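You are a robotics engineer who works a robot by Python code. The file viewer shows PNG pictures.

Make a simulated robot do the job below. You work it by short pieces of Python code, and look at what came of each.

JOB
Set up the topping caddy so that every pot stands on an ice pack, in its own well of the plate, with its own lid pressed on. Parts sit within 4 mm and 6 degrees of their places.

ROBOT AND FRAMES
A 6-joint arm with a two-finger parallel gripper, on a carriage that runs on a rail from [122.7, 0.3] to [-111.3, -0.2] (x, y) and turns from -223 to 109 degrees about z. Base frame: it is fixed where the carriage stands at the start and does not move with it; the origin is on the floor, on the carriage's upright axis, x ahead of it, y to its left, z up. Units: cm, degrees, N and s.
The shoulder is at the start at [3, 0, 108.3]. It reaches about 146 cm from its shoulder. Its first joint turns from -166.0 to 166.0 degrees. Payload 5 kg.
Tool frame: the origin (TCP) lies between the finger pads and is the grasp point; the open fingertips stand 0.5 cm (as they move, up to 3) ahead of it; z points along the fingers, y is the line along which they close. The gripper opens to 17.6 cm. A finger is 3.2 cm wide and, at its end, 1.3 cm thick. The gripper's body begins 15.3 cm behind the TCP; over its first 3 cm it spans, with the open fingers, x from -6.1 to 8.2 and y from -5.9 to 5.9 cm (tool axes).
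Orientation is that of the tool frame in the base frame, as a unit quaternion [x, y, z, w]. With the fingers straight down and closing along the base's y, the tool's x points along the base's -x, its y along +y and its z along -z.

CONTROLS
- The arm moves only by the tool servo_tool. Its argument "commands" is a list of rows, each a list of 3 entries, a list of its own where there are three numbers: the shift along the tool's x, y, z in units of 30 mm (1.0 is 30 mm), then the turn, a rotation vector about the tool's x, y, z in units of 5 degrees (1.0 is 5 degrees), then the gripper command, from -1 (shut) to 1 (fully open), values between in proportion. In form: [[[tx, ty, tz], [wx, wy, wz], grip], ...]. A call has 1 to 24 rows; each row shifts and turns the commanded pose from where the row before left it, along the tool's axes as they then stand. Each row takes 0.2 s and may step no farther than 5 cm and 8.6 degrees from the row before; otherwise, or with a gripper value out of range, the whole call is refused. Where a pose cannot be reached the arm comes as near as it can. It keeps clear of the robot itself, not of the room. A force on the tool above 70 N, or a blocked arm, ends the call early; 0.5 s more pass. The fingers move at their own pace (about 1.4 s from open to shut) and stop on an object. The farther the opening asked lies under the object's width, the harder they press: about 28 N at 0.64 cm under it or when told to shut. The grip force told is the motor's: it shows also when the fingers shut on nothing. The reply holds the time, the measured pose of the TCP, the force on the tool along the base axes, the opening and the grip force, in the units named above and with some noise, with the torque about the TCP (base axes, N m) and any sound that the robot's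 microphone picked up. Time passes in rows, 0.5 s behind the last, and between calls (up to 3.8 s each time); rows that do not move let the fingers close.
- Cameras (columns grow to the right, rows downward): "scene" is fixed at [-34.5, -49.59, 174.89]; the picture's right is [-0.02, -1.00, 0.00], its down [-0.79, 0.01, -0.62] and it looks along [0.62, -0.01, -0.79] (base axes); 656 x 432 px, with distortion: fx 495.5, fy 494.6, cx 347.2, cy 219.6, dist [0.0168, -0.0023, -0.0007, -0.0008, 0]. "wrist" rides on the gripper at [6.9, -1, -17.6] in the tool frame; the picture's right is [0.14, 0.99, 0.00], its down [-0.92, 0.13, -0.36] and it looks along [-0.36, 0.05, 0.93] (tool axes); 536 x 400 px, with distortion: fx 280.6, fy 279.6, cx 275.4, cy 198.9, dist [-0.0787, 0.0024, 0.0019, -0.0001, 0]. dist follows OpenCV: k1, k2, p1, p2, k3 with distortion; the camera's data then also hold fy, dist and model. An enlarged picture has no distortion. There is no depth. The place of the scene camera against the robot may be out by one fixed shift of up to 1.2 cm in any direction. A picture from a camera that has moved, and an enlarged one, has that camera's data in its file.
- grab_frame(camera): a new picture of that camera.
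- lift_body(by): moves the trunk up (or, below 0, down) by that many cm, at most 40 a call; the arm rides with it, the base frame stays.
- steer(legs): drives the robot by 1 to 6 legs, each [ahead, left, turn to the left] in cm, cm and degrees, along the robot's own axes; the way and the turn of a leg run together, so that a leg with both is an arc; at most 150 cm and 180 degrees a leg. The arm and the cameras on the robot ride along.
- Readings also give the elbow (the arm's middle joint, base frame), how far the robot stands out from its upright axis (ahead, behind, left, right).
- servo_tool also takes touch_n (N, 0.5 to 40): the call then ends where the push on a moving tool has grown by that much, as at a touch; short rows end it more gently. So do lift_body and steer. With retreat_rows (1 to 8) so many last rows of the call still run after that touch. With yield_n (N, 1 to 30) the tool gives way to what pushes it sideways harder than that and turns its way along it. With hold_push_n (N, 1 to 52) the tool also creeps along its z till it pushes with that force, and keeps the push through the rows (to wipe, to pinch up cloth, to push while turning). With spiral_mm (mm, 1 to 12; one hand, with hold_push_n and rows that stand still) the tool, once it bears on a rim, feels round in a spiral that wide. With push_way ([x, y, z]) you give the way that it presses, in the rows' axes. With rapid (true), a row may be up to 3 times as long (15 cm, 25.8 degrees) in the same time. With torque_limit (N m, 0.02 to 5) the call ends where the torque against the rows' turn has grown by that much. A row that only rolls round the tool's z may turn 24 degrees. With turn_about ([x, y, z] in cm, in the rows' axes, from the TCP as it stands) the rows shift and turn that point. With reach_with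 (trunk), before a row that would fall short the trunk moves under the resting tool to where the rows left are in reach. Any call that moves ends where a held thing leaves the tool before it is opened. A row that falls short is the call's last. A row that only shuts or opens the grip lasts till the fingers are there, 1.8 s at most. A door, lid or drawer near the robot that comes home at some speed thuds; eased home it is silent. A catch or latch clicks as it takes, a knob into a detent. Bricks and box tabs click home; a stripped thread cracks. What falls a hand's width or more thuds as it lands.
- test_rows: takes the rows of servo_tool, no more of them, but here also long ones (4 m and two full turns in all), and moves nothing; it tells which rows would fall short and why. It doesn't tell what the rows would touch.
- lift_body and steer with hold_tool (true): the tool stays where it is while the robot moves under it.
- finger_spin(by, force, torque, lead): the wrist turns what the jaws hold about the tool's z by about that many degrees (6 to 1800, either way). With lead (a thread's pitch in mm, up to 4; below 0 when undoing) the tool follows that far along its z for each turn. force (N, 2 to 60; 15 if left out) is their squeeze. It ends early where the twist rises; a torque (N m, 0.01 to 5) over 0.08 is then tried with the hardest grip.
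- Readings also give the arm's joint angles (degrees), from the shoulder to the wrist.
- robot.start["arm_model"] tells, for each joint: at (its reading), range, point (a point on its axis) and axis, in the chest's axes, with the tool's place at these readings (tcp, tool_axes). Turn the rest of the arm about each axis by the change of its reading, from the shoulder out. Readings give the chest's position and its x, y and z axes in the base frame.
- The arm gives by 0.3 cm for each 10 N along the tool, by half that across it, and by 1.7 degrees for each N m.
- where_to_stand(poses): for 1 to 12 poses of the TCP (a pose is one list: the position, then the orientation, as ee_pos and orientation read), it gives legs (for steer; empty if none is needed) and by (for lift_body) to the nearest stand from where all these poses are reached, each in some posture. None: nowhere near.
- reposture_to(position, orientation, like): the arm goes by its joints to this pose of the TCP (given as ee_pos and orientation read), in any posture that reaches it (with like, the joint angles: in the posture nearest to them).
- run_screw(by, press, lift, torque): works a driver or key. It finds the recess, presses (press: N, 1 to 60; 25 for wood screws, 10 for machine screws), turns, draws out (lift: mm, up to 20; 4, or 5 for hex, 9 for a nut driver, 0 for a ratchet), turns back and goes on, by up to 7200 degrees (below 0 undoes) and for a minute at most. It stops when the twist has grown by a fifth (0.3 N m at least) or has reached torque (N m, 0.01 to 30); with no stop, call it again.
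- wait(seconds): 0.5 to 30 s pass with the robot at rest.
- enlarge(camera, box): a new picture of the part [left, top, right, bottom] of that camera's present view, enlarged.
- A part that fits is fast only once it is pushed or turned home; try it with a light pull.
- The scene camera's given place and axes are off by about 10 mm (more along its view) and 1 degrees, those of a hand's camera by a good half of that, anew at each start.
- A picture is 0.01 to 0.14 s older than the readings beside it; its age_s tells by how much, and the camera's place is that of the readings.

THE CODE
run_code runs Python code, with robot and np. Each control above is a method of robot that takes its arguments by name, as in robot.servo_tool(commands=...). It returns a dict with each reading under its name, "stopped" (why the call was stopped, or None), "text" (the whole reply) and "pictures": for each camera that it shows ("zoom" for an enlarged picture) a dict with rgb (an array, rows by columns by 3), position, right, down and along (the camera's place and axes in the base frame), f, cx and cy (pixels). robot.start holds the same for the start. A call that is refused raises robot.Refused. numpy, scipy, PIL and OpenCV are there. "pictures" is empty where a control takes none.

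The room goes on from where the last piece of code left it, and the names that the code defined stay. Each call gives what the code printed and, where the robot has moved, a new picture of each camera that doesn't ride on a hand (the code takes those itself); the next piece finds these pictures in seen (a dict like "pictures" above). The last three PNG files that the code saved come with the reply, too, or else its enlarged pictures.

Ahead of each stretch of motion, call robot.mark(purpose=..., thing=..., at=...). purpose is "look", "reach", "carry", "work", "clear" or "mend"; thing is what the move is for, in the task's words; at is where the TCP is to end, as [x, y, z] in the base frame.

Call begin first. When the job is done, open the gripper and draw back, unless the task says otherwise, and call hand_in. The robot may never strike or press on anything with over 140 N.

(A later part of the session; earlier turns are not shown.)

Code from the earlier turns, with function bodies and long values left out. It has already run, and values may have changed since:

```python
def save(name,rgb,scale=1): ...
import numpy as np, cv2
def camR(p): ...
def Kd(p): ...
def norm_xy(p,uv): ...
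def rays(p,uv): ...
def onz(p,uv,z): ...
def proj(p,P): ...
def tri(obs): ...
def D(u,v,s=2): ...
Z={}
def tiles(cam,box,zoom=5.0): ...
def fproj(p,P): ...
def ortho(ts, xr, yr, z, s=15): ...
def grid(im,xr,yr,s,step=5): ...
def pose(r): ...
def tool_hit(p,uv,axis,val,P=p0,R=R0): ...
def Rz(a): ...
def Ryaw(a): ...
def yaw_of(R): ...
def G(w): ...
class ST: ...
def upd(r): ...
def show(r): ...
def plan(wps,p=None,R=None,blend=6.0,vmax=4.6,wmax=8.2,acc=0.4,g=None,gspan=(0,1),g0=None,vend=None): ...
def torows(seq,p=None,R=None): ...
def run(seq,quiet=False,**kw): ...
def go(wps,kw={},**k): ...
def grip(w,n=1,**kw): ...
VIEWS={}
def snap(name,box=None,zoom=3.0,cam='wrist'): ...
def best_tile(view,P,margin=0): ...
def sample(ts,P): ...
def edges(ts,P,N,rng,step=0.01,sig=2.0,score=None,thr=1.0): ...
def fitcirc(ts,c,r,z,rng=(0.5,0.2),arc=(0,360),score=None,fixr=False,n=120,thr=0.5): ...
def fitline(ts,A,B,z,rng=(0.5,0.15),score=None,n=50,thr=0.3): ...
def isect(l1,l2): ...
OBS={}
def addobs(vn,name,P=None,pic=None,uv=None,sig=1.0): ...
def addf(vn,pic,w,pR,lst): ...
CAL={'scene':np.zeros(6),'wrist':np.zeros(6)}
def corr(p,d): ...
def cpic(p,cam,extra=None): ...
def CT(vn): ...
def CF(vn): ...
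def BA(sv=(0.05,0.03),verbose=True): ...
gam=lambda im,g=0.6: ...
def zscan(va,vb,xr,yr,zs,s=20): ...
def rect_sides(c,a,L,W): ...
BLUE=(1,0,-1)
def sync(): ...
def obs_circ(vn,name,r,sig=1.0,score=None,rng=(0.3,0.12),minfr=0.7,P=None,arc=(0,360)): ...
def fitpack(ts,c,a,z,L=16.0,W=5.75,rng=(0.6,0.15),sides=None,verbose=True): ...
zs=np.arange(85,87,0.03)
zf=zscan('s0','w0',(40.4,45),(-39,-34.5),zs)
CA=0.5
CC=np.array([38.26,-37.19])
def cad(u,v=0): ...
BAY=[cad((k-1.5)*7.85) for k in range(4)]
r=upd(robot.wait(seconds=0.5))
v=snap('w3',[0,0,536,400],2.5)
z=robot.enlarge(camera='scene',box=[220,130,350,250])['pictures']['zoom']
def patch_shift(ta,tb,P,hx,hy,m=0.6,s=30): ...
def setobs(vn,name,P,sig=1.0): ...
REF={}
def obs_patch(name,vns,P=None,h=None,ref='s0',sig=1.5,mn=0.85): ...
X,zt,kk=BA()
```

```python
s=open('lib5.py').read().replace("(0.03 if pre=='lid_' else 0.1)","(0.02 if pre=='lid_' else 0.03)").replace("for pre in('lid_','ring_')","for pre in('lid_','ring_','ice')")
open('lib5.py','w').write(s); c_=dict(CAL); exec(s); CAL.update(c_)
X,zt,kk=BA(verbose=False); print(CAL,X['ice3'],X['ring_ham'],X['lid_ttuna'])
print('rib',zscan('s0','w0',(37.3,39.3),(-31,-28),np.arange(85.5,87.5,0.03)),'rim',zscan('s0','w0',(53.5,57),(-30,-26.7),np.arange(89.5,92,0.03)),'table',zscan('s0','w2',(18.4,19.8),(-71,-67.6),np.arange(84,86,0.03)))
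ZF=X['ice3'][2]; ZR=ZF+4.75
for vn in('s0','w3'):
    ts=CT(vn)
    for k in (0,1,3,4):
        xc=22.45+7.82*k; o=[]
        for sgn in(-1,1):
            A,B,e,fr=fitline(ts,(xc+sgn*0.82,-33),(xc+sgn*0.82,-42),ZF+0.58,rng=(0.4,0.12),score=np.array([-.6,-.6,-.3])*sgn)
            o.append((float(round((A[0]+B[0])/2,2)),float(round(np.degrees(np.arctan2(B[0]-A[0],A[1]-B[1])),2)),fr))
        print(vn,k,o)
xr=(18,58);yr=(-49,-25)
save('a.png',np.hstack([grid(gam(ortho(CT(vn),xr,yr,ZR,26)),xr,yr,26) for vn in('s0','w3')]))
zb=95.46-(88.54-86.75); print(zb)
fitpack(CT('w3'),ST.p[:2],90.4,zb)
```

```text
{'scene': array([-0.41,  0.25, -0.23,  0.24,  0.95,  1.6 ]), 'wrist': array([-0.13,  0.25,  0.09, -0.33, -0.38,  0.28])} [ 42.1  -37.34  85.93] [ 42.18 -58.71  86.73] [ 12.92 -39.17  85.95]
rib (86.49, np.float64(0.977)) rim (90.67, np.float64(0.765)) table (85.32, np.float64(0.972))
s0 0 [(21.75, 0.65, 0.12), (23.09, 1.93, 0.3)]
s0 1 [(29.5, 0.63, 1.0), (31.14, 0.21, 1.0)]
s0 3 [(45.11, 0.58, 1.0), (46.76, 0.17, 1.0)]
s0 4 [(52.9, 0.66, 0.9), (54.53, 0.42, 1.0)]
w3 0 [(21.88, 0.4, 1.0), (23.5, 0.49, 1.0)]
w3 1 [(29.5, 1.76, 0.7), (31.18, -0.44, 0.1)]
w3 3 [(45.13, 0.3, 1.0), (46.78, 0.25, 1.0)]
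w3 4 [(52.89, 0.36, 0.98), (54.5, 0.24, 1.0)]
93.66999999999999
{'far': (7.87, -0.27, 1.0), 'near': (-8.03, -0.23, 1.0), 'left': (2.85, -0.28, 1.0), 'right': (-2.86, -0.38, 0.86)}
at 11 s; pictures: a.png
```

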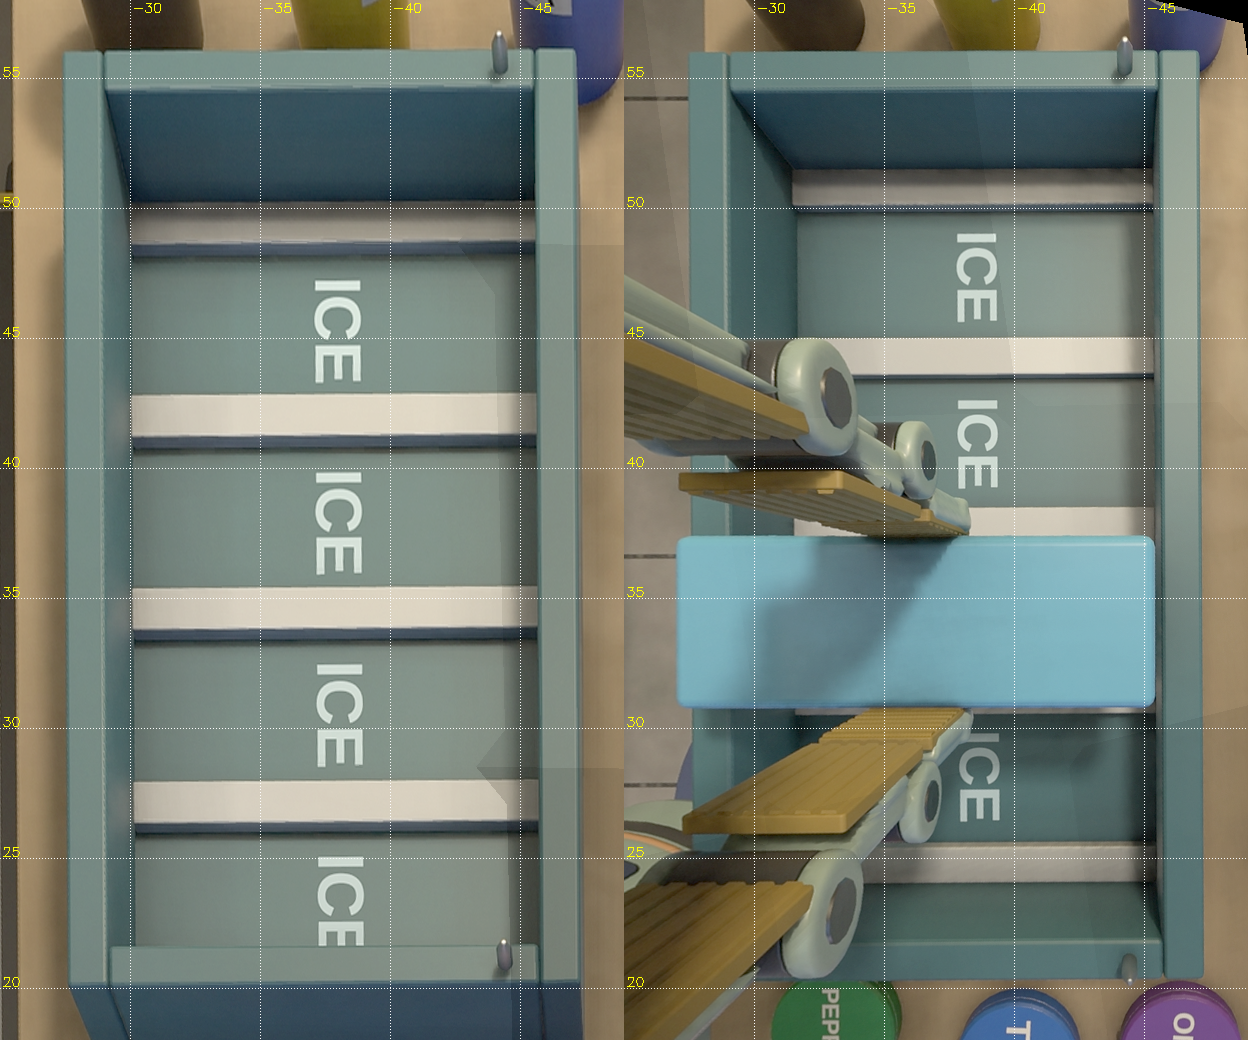

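```python
CA=0.37; CC=np.array([38.2,-37.32]); BAY=[cad((k-1.5)*7.755) for k in range(4)]; print(BAY)
t=np.array([34.34,-37.26])
r=go([((*t,94.5),90.7),((*t,89.45),90.7)],kw=dict(touch_n=5),vmax=1.5,vend=0.2,blend=0.5)
print(r['text'])
v=snap('w4'); save('a.png',v['full']['rgb'],2)
z=robot.enlarge(camera='scene',box=[220,160,350,270])['pictures']['zoom']; save('b.png',gam(z['rgb'],0.8),2)
```

```text
[array([ 26.57, -37.4 ]), array([ 34.32, -37.35]), array([ 42.08, -37.29]), array([ 49.83, -37.24])]
t 14.2 pos [ 34.35 -37.37  89.56] yaw 90.97 zax [ 0. -0.] w 5.78 gf 24.5 F [1.1, -0.7, -0.4] M [0.06, -0.03, 0.01] stop stopped in row 7: the force on the tool changed by as much as was asked; the commanded pose now lies on the row's line, as far along as the tool got
    joints allow a turn about the tool's z of: [310.0, -30.0] | stopped in row 7: the force on the tool changed by as much as was asked; the commanded pose now lies on the row's line, as far along as the tool got
    rows 7 err [0. 0. 0.] [0. 0. 0.]
t: 14.2
ee_pos: [34.35, -37.37, 89.56]
orientation: [0.713, -0.701, 0.0, 0.0]
wrist_force: [1.1, -0.7, -0.4]
moment: [0.06, -0.03, 0.01]
grip_width: 5.78
grip_force: 24.5
joint angles: [50.0, 23.3, 0.0, 138.5, 0.2, 18.2, -141.1]
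elbow: [21.93, -22.96, 166.09]
joints allow a turn about the tool's z of: [310.0, -30.0]
trunk travel left (down, up): [-5.0, 30.0]
robot x, y, heading: [0.36, -0.01, -0.1]
stands out: [145.7, 134.3, 32.2, 46.3]
chest position: [-0.08, 0.15, 108.3]
chest axes: [[1.0, 0.0, 0.0], [0.0, 1.0, 0.0], [0.0, 0.0, 1.0]]
stopped in row 7: the force on the tool changed by as much as was asked; the commanded pose now lies on the row's line, as far along as the tool got
at 14 s; pictures: scene, a.png, b.png
```

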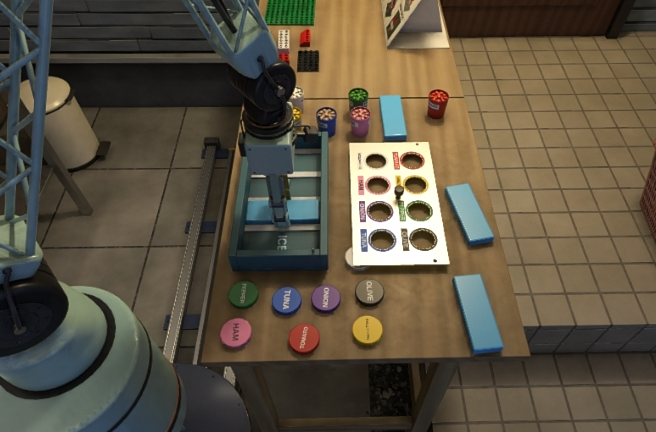

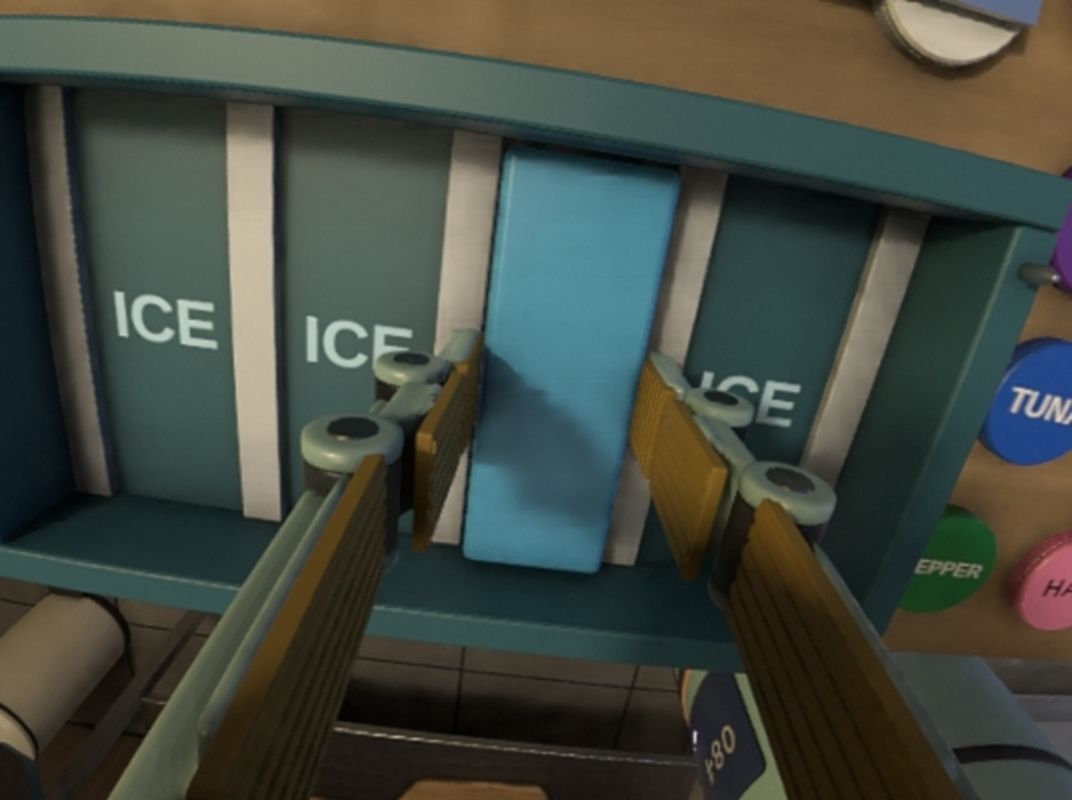

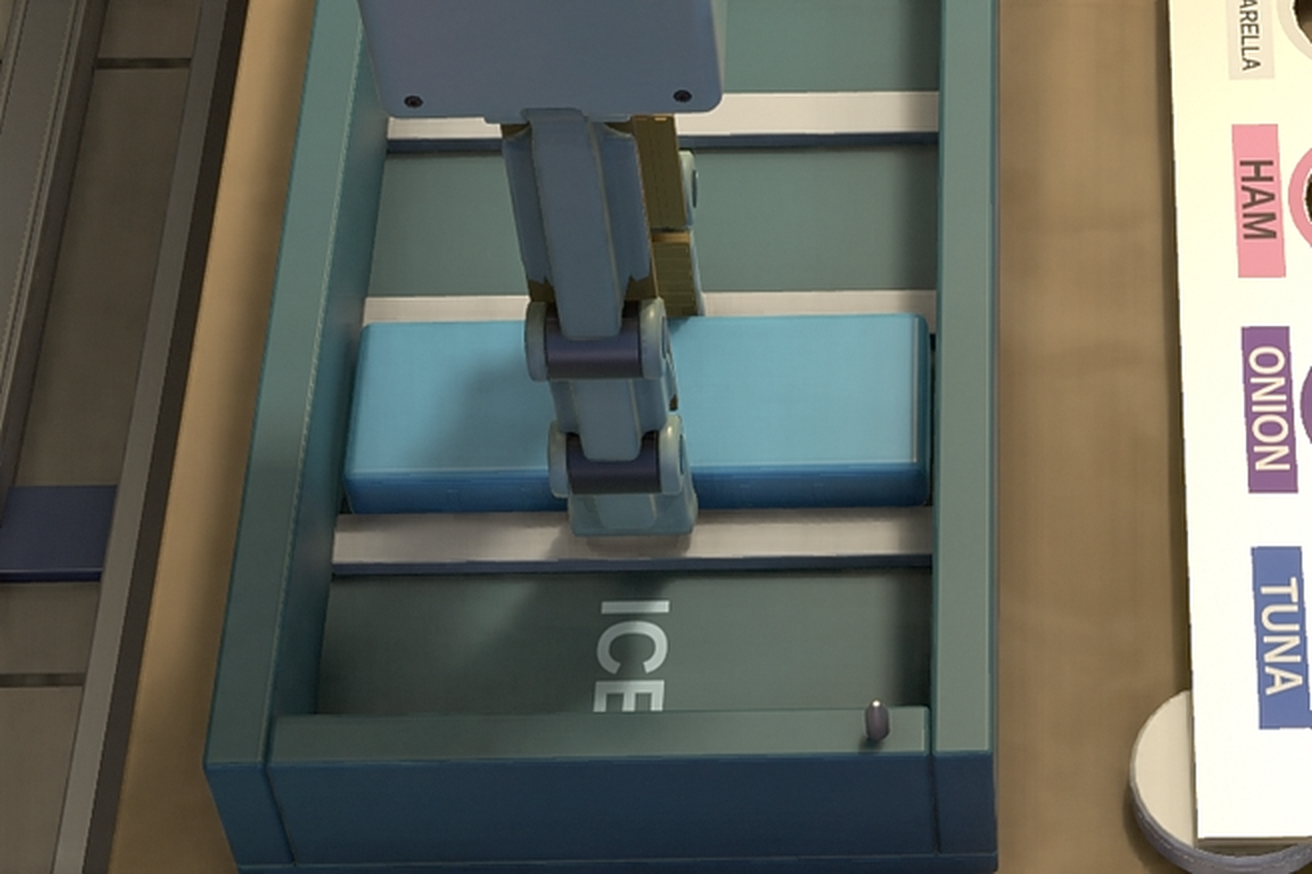

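```python
s=open('lib3.py').read()
s=s.replace("if r['stopped']: ST.cp,ST.cR=ST.p.copy(),ST.R.copy(); break","""if r['stopped']:
            import re
            m=re.search(r'row (\\d+)',r['stopped']); k=min(int(m.group(1))-1,len(part)-1) if m else len(part)-1
            if "row's line" in r['stopped']:
                pl=[ST.cp]+[q[0] for q in part[:k+1]]; best=None
                for j in range(len(pl)-1):
                    d=pl[j+1]-pl[j]; t=np.clip((ST.p-pl[j])@d/max(d@d,1e-9),0,1); q=pl[j]+d*t
                    if best is None or np.linalg.norm(q-ST.p)<=best[0]: best=(np.linalg.norm(q-ST.p),q,j)
                ST.cp,ST.cR=best[1].copy(),part[best[2]][1].copy(); ST.g=part[k][2]
            else: ST.cp,ST.cR=ST.p.copy(),ST.R.copy()
            break""")
s=s.replace("class ST: pass","if 'ST' not in globals():\n    class ST: pass").replace("LOG=[]","LOG=globals().get('LOG',[])").replace("VIEWS={}","VIEWS=globals().get('VIEWS',{})")
s=s.replace("'stands out','chest'","'stands out','chest','joints allow','stopped'")
open('lib3.py','w').write(s); exec(s)
ST.cp=np.array([34.34,-37.26,89.56]); ST.cR=Ryaw(90.7)
for nm,c,a,vns in(('B',(9.75,-76.15),5.35,('s0','w0','w1','w2')),('C',(34.3,-78.2),11,('s0','w0')),('D',(66,-63.7),1.5,('s0','w1'))):
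    for vn in vns:
        print(nm,vn,end=' '); fitpack(CT(vn),np.array(c),a,86.78,rng=(0.9,0.15))
xr=(55,78);yr=(-82,-24)
save('a.png',grid(ortho(CT('s0'),xr,yr,86.78,22),xr,yr,22))
```

```text
B s0 {'far': (7.87, 0.01, 1.0), 'near': (-8.62, 0.04, 1.0), 'left': (3.35, -0.07, 1.0), 'right': (-2.83, -0.08, 1.0)}
B w0 {'far': (7.87, 0.03, 1.0), 'near': (-8.47, -0.0, 1.0), 'left': (2.79, -0.02, 1.0), 'right': (-2.93, 0.0, 0.74)}
B w1 {'far': (7.71, 2.6, 0.32), 'near': (-7.97, -0.0, 1.0), 'left': (2.9, -0.03, 0.86), 'right': (-2.82, -0.08, 0.98)}
B w2 {'far': (7.88, -0.15, 0.26), 'near': (-7.95, 0.06, 1.0), 'left': (3.0, -4.36, 0.2), 'right': (-2.8, -0.07, 1.0)}
C s0 {'far': (7.69, 0.1, 1.0), 'near': (-8.31, -0.08, 0.92), 'left': (2.56, 0.04, 1.0), 'right': (-3.2, 0.05, 1.0)}
C w0 {'far': (7.69, 0.16, 1.0), 'near': (-8.22, 2.19, 0.58), 'left': (2.49, 0.1, 0.98), 'right': (-3.24, 0.1, 1.0)}
D s0 {'far': (8.53, 0.51, 1.0), 'near': (-7.54, -0.29, 0.78), 'left': (2.64, 0.07, 1.0), 'right': (-3.08, 0.05, 1.0)}
D w1 {'far': (8.0, 0.0, 0), 'near': (-7.56, 1.67, 0.74), 'left': (2.63, 0.13, 0.44), 'right': (-3.1, 0.11, 0.48)}
at 14 s; pictures: a.png
```

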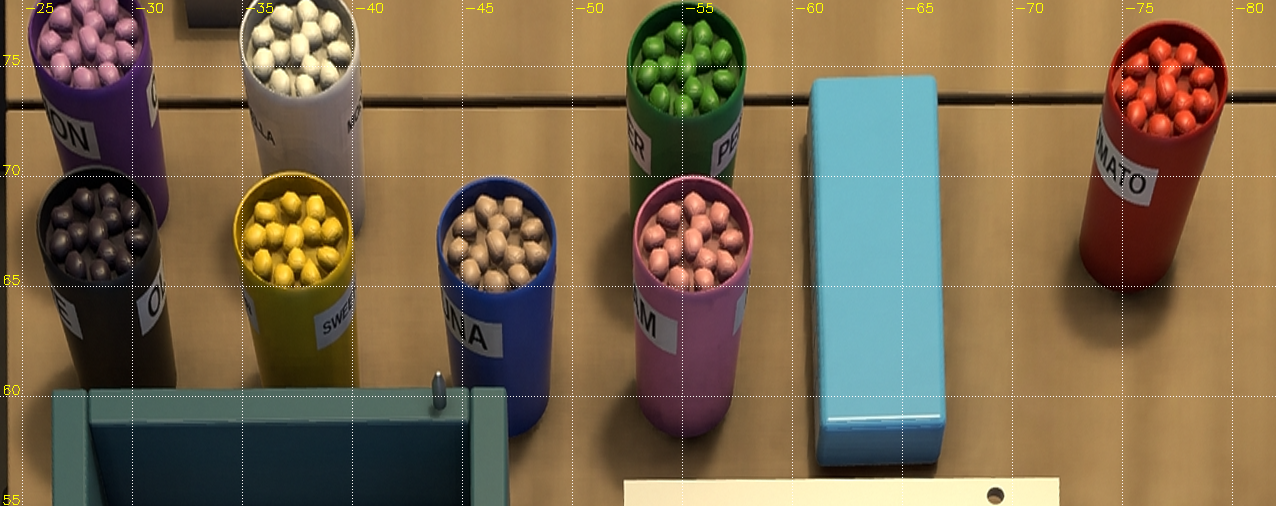

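```python
robot.mark(purpose='clear',thing='first ice pack',at=[34.34,-37.26,96])
r=grip(6.5)
B=np.array([9.70,-76.12])
robot.mark(purpose='reach',thing='second ice pack',at=[*B,88.7])
seq=plan([((*ST.cp[:2],96.5),90.7),((31,-42,99),80),((B[0]+1,B[1]+2,97.5),8),((*B,92),5.32),((*B,88.7),5.32)],blend=[2,4,4,1],g=G(7.8),gspan=(0.3,0.7),vend=0.25)
r=run(seq)
v=snap('t'); save('a.png',v['full']['rgb'],2)
fitpack([CF('t')],B,5.32,86.78)
```

```text
t 15.0 pos [ 34.35 -37.36  89.56] yaw 90.97 zax [-0.    0.16] w 6.53 gf 0.1 F [-0.3, 0.2, -0.4] M [0.03, 0.03, 0.0] stop None
    mean force: [0.27, -0.01, 0.0]
    rows 1 err [ 0.01 -0.1   0.  ] [0.16 0.   0.27]
t 18.9 pos [  9.71 -76.24  88.87] yaw 5.39 zax [0. 0.] w 7.85 gf 0.1 F [0.5, 1.3, 0.8] M [-0.04, 0.03, 0.06] stop None
    rows 17 err [ 0.01 -0.12  0.17] [0.   0.   0.07]
{'far': (7.78, 0.29, 0.84), 'near': (-7.99, 0.08, 1.0), 'left': (2.67, -0.01, 1.0), 'right': (-2.97, 0.01, 1.0)}
at 19 s; pictures: scene, a.png
```

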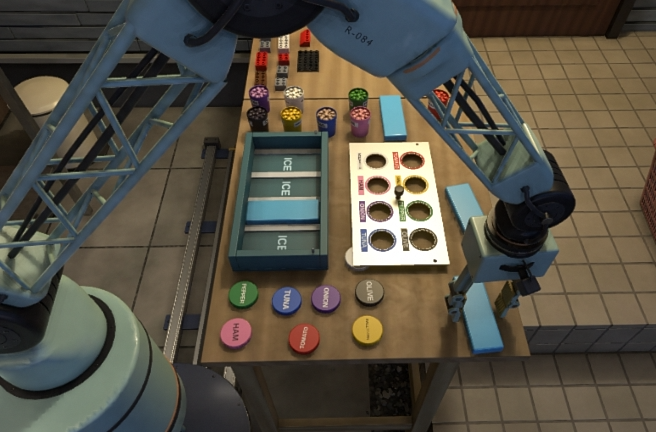

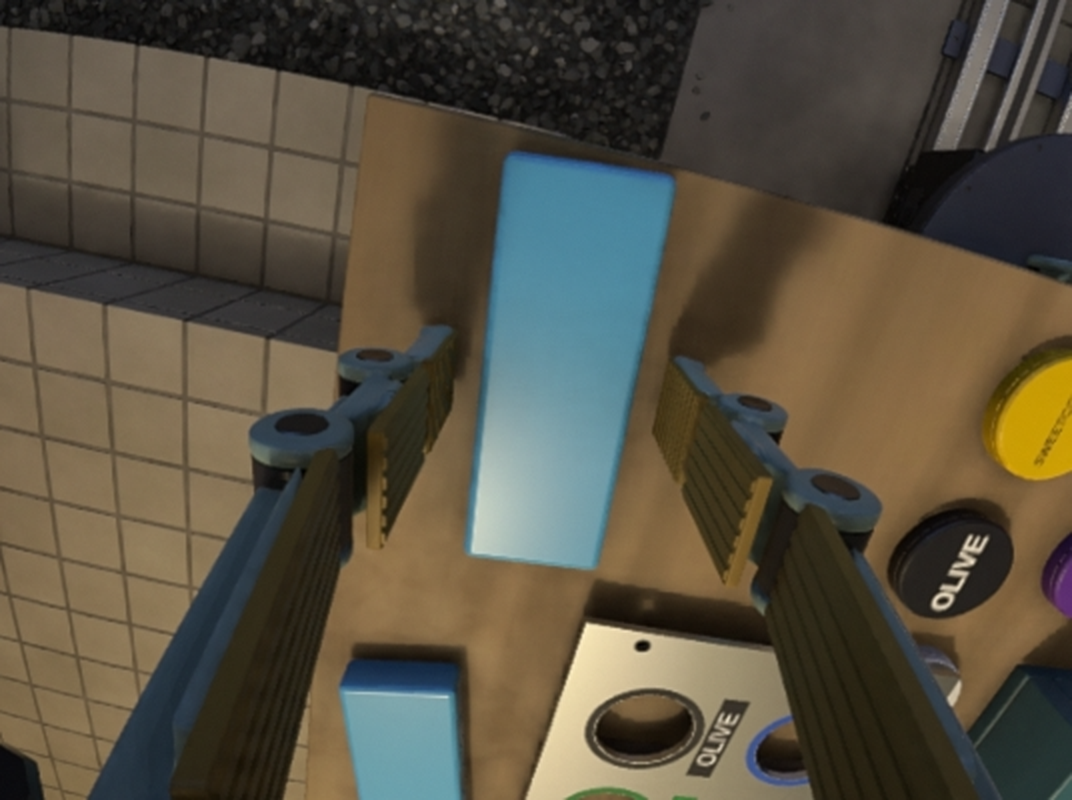

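```python
def close_on(w_obj,shift=(0,0,0),under=0.85):
    r=run([(ST.cp+np.array(shift),ST.cR,G(w_obj-under))])if not np.any(shift) else run([(ST.cp+np.array(shift),ST.cR,G(w_obj+0.6)),(ST.cp+np.array(shift),ST.cR,G(w_obj-under))])
    if r['grip_force']<15: r=upd(robot.wait(seconds=0.5)); show(r)
    assert abs(r['grip_width']-w_obj)<0.45 and r['grip_force']>15
    return r
r=close_on(5.75); gp=ST.p.copy()
def carry_pack(k,via=[],zh=95.5,ztr=98.5):
    c=ST.cp.copy(); a=yaw_of(ST.cR); t=BAY[k]; d=(t-c[:2])/np.linalg.norm(t-c[:2])
    w=[((*c[:2],93.5),a)]+(via or [((*(c[:2]+5*d),ztr),a+10)])+[((*(t-2*d),ztr),88.5),((*t,zh),90.5)]
    r=go(w,blend=[3]+[5]*(len(w)-3)+[2.5],vend=0.3)
    r=upd(robot.wait(seconds=0.5)); show(r)
robot.mark(purpose='carry',thing='second ice pack',at=[*BAY[2],89.9])
carry_pack(2)
v=snap('w5',[0,0,536,400],2.5); save('a.png',v['full']['rgb'],2)
def check_pack(vn,ribs):
    ts=CT(vn); print('pack',ST.p[:2],yaw_of(ST.R)); o=fitpack(ts,ST.p[:2],yaw_of(ST.R),ST.p[2]-(gp[2]-86.72))
    for k in ribs:
        xc=22.69+7.755*k; o2=[]
        for sgn in(-1,1):
            A,B,e,fr=fitline(ts,(xc+sgn*0.82,-39.5),(xc+sgn*0.82,-44),86.5,rng=(0.4,0.12),score=np.array([-.6,-.6,-.3])*sgn); o2.append(((A[0]+B[0])/2-xc-sgn*0.82,fr))
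        print('rib',k,np.round(o2,2).tolist())
    A,B,e,fr=fitline(ts,(ST.p[0]-8,-47.08),(ST.p[0]+8,-47.08),90.67,rng=(0.4,0.12)); print('outer edge',A,B,fr)
    return o
check_pack('w5',[1,2,3,4])
```

```text
t 19.6 pos [  9.72 -76.25  88.85] yaw 5.39 zax [0. 0.] w 5.81 gf 22.1 F [-0.6, -0.4, 0.5] M [0.0, -0.04, 0.02] stop None
    mean force: [0.16, 0.15, 0.24]
    rows 1 err [ 0.02 -0.13  0.15] [0.   0.   0.07]
t 23.2 pos [ 41.97 -37.24  95.56] yaw 90.57 zax [-0.16 -0.16] w 5.81 gf 22.1 F [-0.1, 0.8, -1.8] M [-0.02, 0.03, 0.01] stop None
    rows 16 err [-0.11  0.05  0.06] [-0.16  0.16  0.07]
t 23.7 pos [ 41.95 -37.28  95.59] yaw 90.49 zax [-0.08 -0.08] w 5.81 gf 22.1 F [0.2, 0.3, -2.4] M [0.0, -0.04, 0.02] stop None
    mean force: [-0.11, 0.08, -1.67]
pack [ 41.95 -37.28] 90.48624132083397
{'far': (7.76, 0.03, 1.0), 'near': (-8.04, 0.2, 1.0), 'left': (2.82, 0.0, 0.98), 'right': (-2.87, 0.0, 0.92)}
rib 1 [[0.06, 1.0], [-0.43, 0.44]]
rib 2 [[0.27, 0.84], [-0.1, 0.06]]
rib 3 [[0.27, 1.0], [0.11, 1.0]]
rib 4 [[0.09, 1.0], [0.06, 1.0]]
outer edge [ 33.95 -47.33] [ 49.95 -47.22] 1.0
at 24 s; pictures: scene, a.png
```

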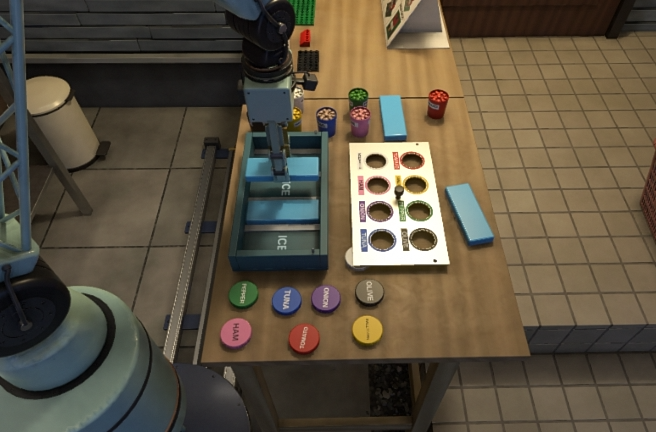

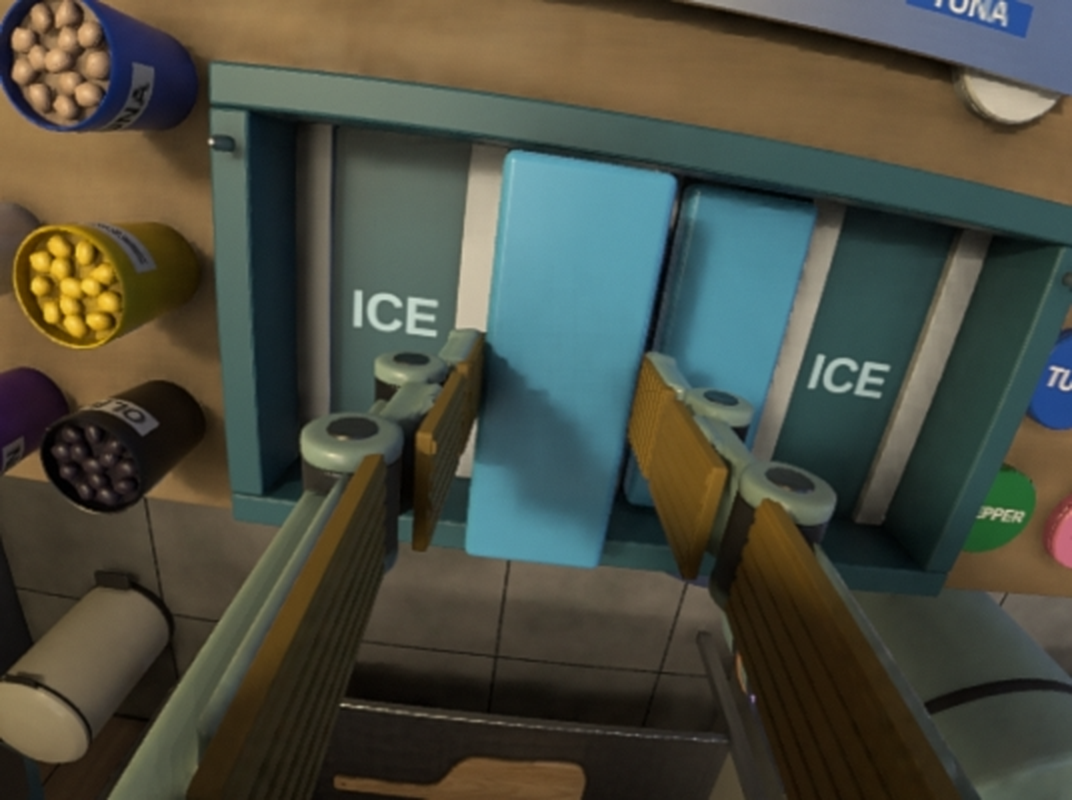

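```python
obs_patch('ice4',['w5'])
for vn in('s0','w3','w5'):
    ts=CT(vn)
    print(vn,[ (np.round(fitline(ts,(47,y),(53,y),90.67,rng=(0.3,0.1))[0][1],2)) for y in(-27.45,-28.95,-45.6,-47.15)])
for c,h in(((55.4,-44.5),(0.9,2.2)),((55.4,-29),(0.9,1.8))): print(patch_shift(CT('w3'),CT('w5'),np.r_[c,90.67],*h))
v=snap('s1',[225,125,335,200],5,cam='scene')
print(patch_shift(CT('s0'),CT('s1'),np.array([55.4,-44.5,90.67]),0.9,2.2))
f=VIEWS['w5']['full']; print(f['position'],ST.p+ST.R@np.array([6.9,-1,-17.6]),ST.R.T@(f['position']-ST.p))
for vn in('w0','w1','w2','w3','w5'):
    v=VIEWS[vn]; f=v['full']; print(vn,v['R'].T@(f['position']-v['p']),np.round(v['R'].T@f['along'],4).tolist(),np.round(v['R'].T@f['right'],4).tolist())
```

```text
ice4 w5 [ 0.04 -0.1 ] 1.0
s0 [np.float64(-27.45), np.float64(-28.91), np.float64(-45.62), np.float64(-46.98)]
w3 [np.float64(-27.49), np.float64(-28.95), np.float64(-45.75), np.float64(-47.0)]
w5 [np.float64(-27.59), np.float64(-29.05), np.float64(-45.82), np.float64(-47.1)]
(array([ 0.09, -0.06]), 0.906730592250824)
(array([ 0.05, -0.09]), 0.9054698348045349)
(array([-0.,  0.]), 0.9896274209022522)
[ 43.03 -44.24 113.21] [ 43.03 -44.15 113.2 ] [  6.99  -1.   -17.61]
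w0 [  6.83  -1.04 -17.43] [-0.3581, 0.0509, 0.9323] [0.1365, 0.9907, -0.0017]
w1 [  7.09  -1.01 -17.6 ] [-0.3593, 0.049, 0.9319] [0.1342, 0.991, -0.0004]
w2 [  6.96  -1.02 -17.52] [-0.3598, 0.0521, 0.9316] [0.1402, 0.9901, -0.0012]
w3 [  6.93  -0.99 -17.66] [-0.3579, 0.0499, 0.9324] [0.1364, 0.9907, -0.0007]
w5 [  6.99  -1.   -17.61] [-0.3591, 0.0492, 0.932] [0.139, 0.9903, 0.0012]
at 24 s; pictures: 118_zoom.png
```

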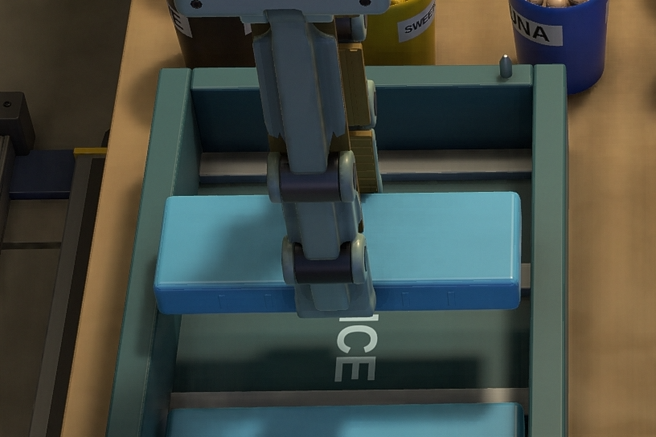

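```python
t=ST.cp[:2]+np.array([0.1,0.03])
r=go([((*t,94.5),90.4),((*t,gp[2]+0.8),90.4)],kw=dict(touch_n=5),vmax=1.5,vend=0.2,blend=0.5)
print(ST.p[2]-gp[2])
v=snap('t'); save('a.png',v['full']['rgb'],2)
```

```text
t 26.8 pos [ 42.17 -37.28  89.88] yaw 90.49 zax [ 0. -0.] w 5.81 gf 22.7 F [-0.3, -0.1, 3.1] M [0.18, 0.07, 0.01] stop stopped in row 7: the force on the tool changed by as much as was asked; the commanded pose now lies on the row's line, as far along as the tool got
    rows 7 err [-0.01 -0.02  0.  ] [0.   0.   0.09]
1.0300000000000011
at 27 s; pictures: scene, a.png
```

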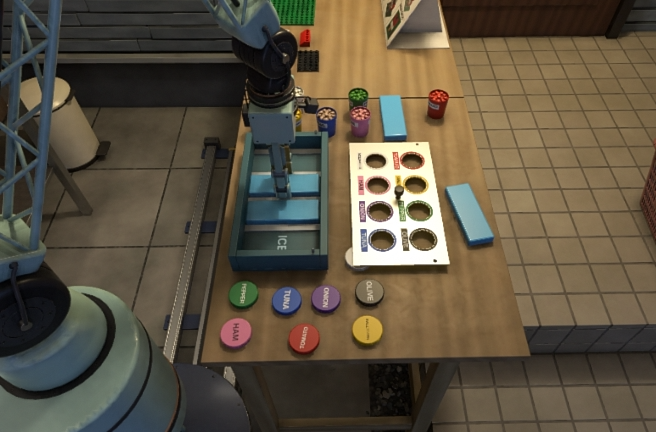

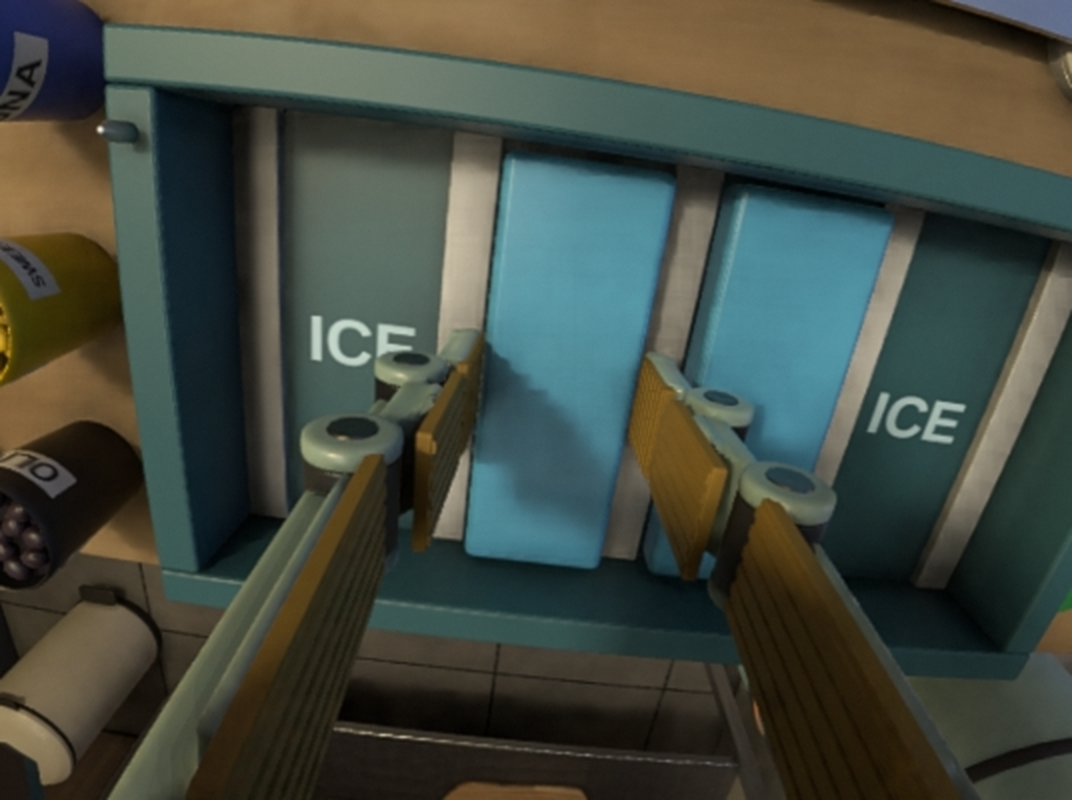

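```python
robot.mark(purpose='clear',thing='second ice pack',at=[*ST.cp[:2],96])
r=grip(6.35)
C=np.array([34.12,-78.59])
robot.mark(purpose='reach',thing='third ice pack',at=[*C,89.1])
seq=plan([((*ST.cp[:2],96.5),90.4),((41,-43,99),80),((C[0]+.5,C[1]+3,97.5),14),((*C,92),11.1),((*C,89.05),11.1)],blend=[2,4,4,1],g=G(7.5),gspan=(0.3,0.7),vend=0.25)
r=run(seq)
v=snap('t'); save('a.png',v['full']['rgb'],2)
fitpack([CF('t')],C,11.1,86.7)
z=robot.enlarge(camera='scene',box=[420,160,520,250])['pictures']['zoom']; save('b.png',gam(z['rgb'],0.8),2)
```

```text
t 27.3 pos [ 42.17 -37.26  89.87] yaw 90.57 zax [ 0. -0.] w 6.33 gf 0.0 F [-0.1, 0.2, 0.4] M [0.01, -0.03, -0.03] stop None
    mean force: [0.13, 0.05, -0.21]
    rows 1 err [-0.01  0.   -0.01] [0.   0.   0.17]
t 30.9 pos [ 34.09 -78.61  88.93] yaw 11.14 zax [-0.26  0.32] w 7.44 gf 0.1 F [-0.2, 0.2, -0.1] M [0.03, 0.01, -0.01] stop None
    rows 16 err [-0.03 -0.02 -0.12] [0.32 0.26 0.04]
{'far': (8.05, 0.05, 0.94), 'near': (-7.87, 0.25, 1.0), 'left': (2.63, 0.09, 1.0), 'right': (-3.07, 0.07, 1.0)}
at 31 s; pictures: scene, a.png, b.png
```

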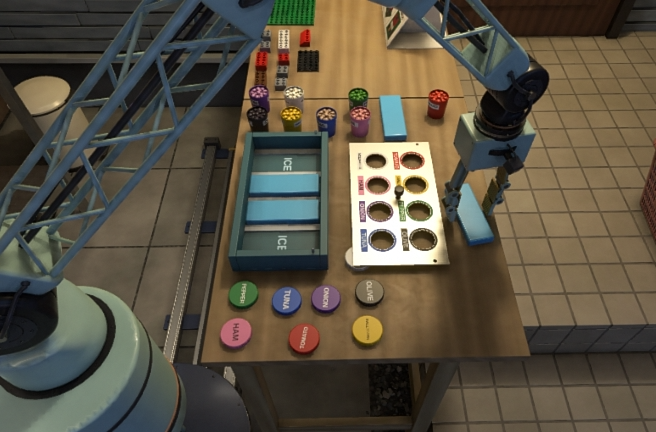

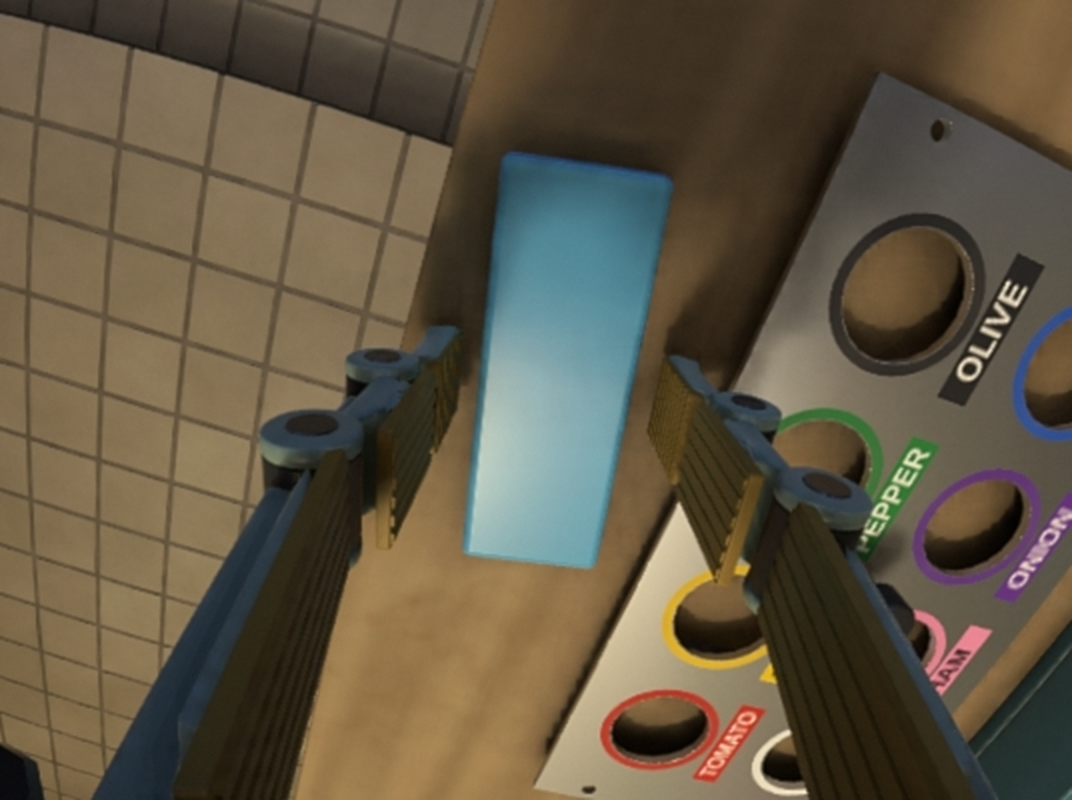

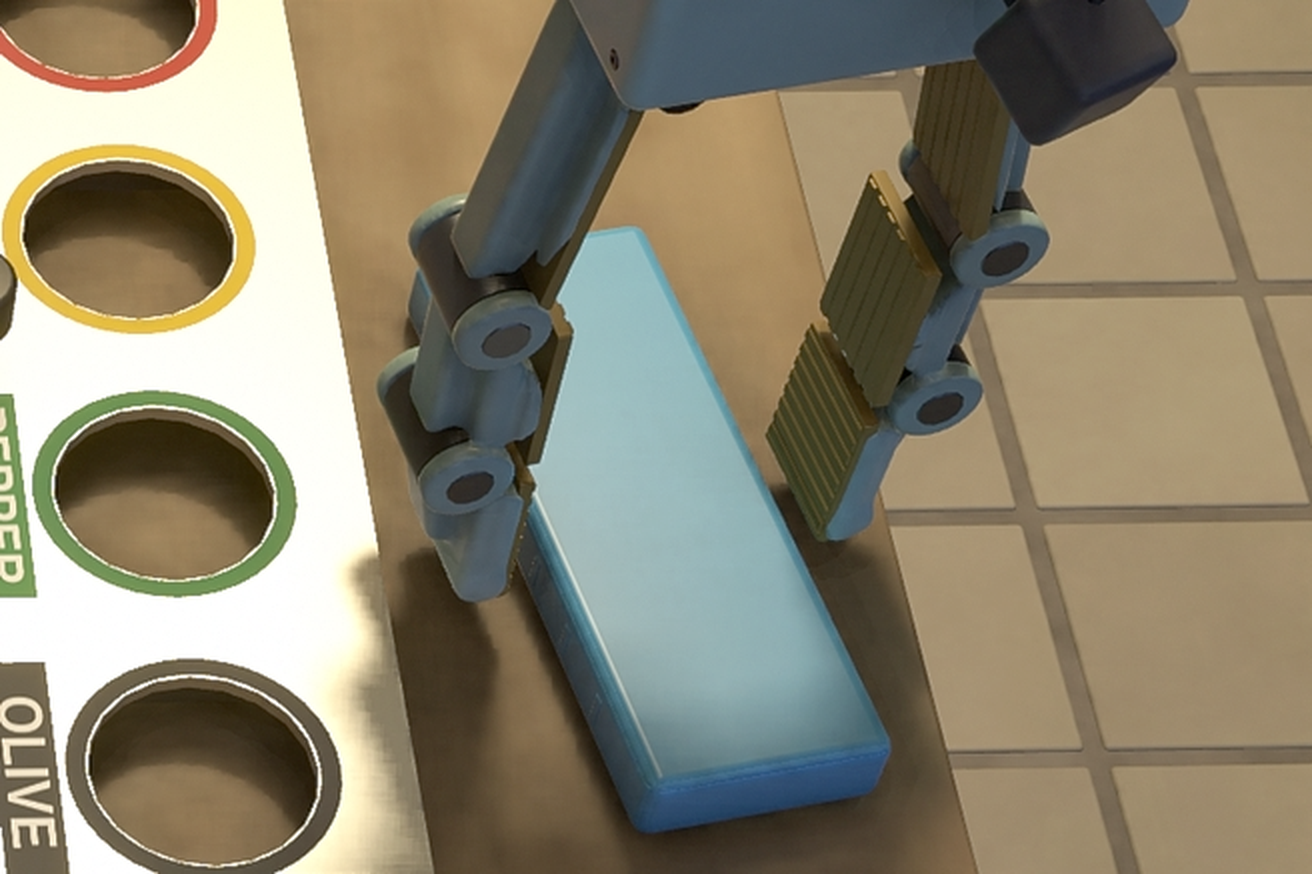

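```python
r=close_on(5.75,shift=(0.13,-0.18,0.1)); gp=ST.p.copy()
robot.mark(purpose='carry',thing='third ice pack',at=[*BAY[0],90.3])
carry_pack(0,zh=96.0,ztr=99)
v=snap('w6',[130,0,536,330],2.5); save('a.png',v['full']['rgb'],2)
o=check_pack('w6',[0,1])
z=robot.enlarge(camera='scene',box=[220,180,340,275])['pictures']['zoom']; save('b.png',gam(z['rgb'],0.8),2)
```

```text
t 31.6 pos [ 34.22 -78.8   89.22] yaw 11.25 zax [-0.01  0.11] w 5.83 gf 22.3 F [-0.3, 0.1, -0.3] M [0.03, 0.0, -0.03] stop None
    rows 2 err [-0.03 -0.03  0.07] [0.11 0.01 0.15]
t 34.9 pos [ 26.41 -37.45  96.05] yaw 90.65 zax [-0.    0.16] w 5.83 gf 21.9 F [-0.1, -0.1, -0.5] M [-0.03, -0.02, 0.0] stop None
    rows 14 err [-0.16 -0.05  0.05] [0.16 0.   0.15]
t 35.4 pos [ 26.45 -37.56  96.09] yaw 90.65 zax [-0.    0.16] w 5.83 gf 21.5 F [-0.2, -0.8, -1.1] M [-0.02, -0.02, -0.04] stop None
    mean force: [-0.4, 0.43, -1.81]
pack [ 26.45 -37.56] 90.64831873476908
{'far': (7.66, -0.04, 1.0), 'near': (-7.86, 0.03, 1.0), 'left': (2.64, 0.12, 0.98), 'right': (-2.94, 0.03, 1.0)}
rib 0 [[0.29, 0.72], [-0.23, 0.1]]
rib 1 [[0.36, 1.0], [-0.37, 1.0]]
outer edge [ 18.45 -47.35] [ 34.45 -47.25] 0.9
at 35 s; pictures: scene, a.png, b.png
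```

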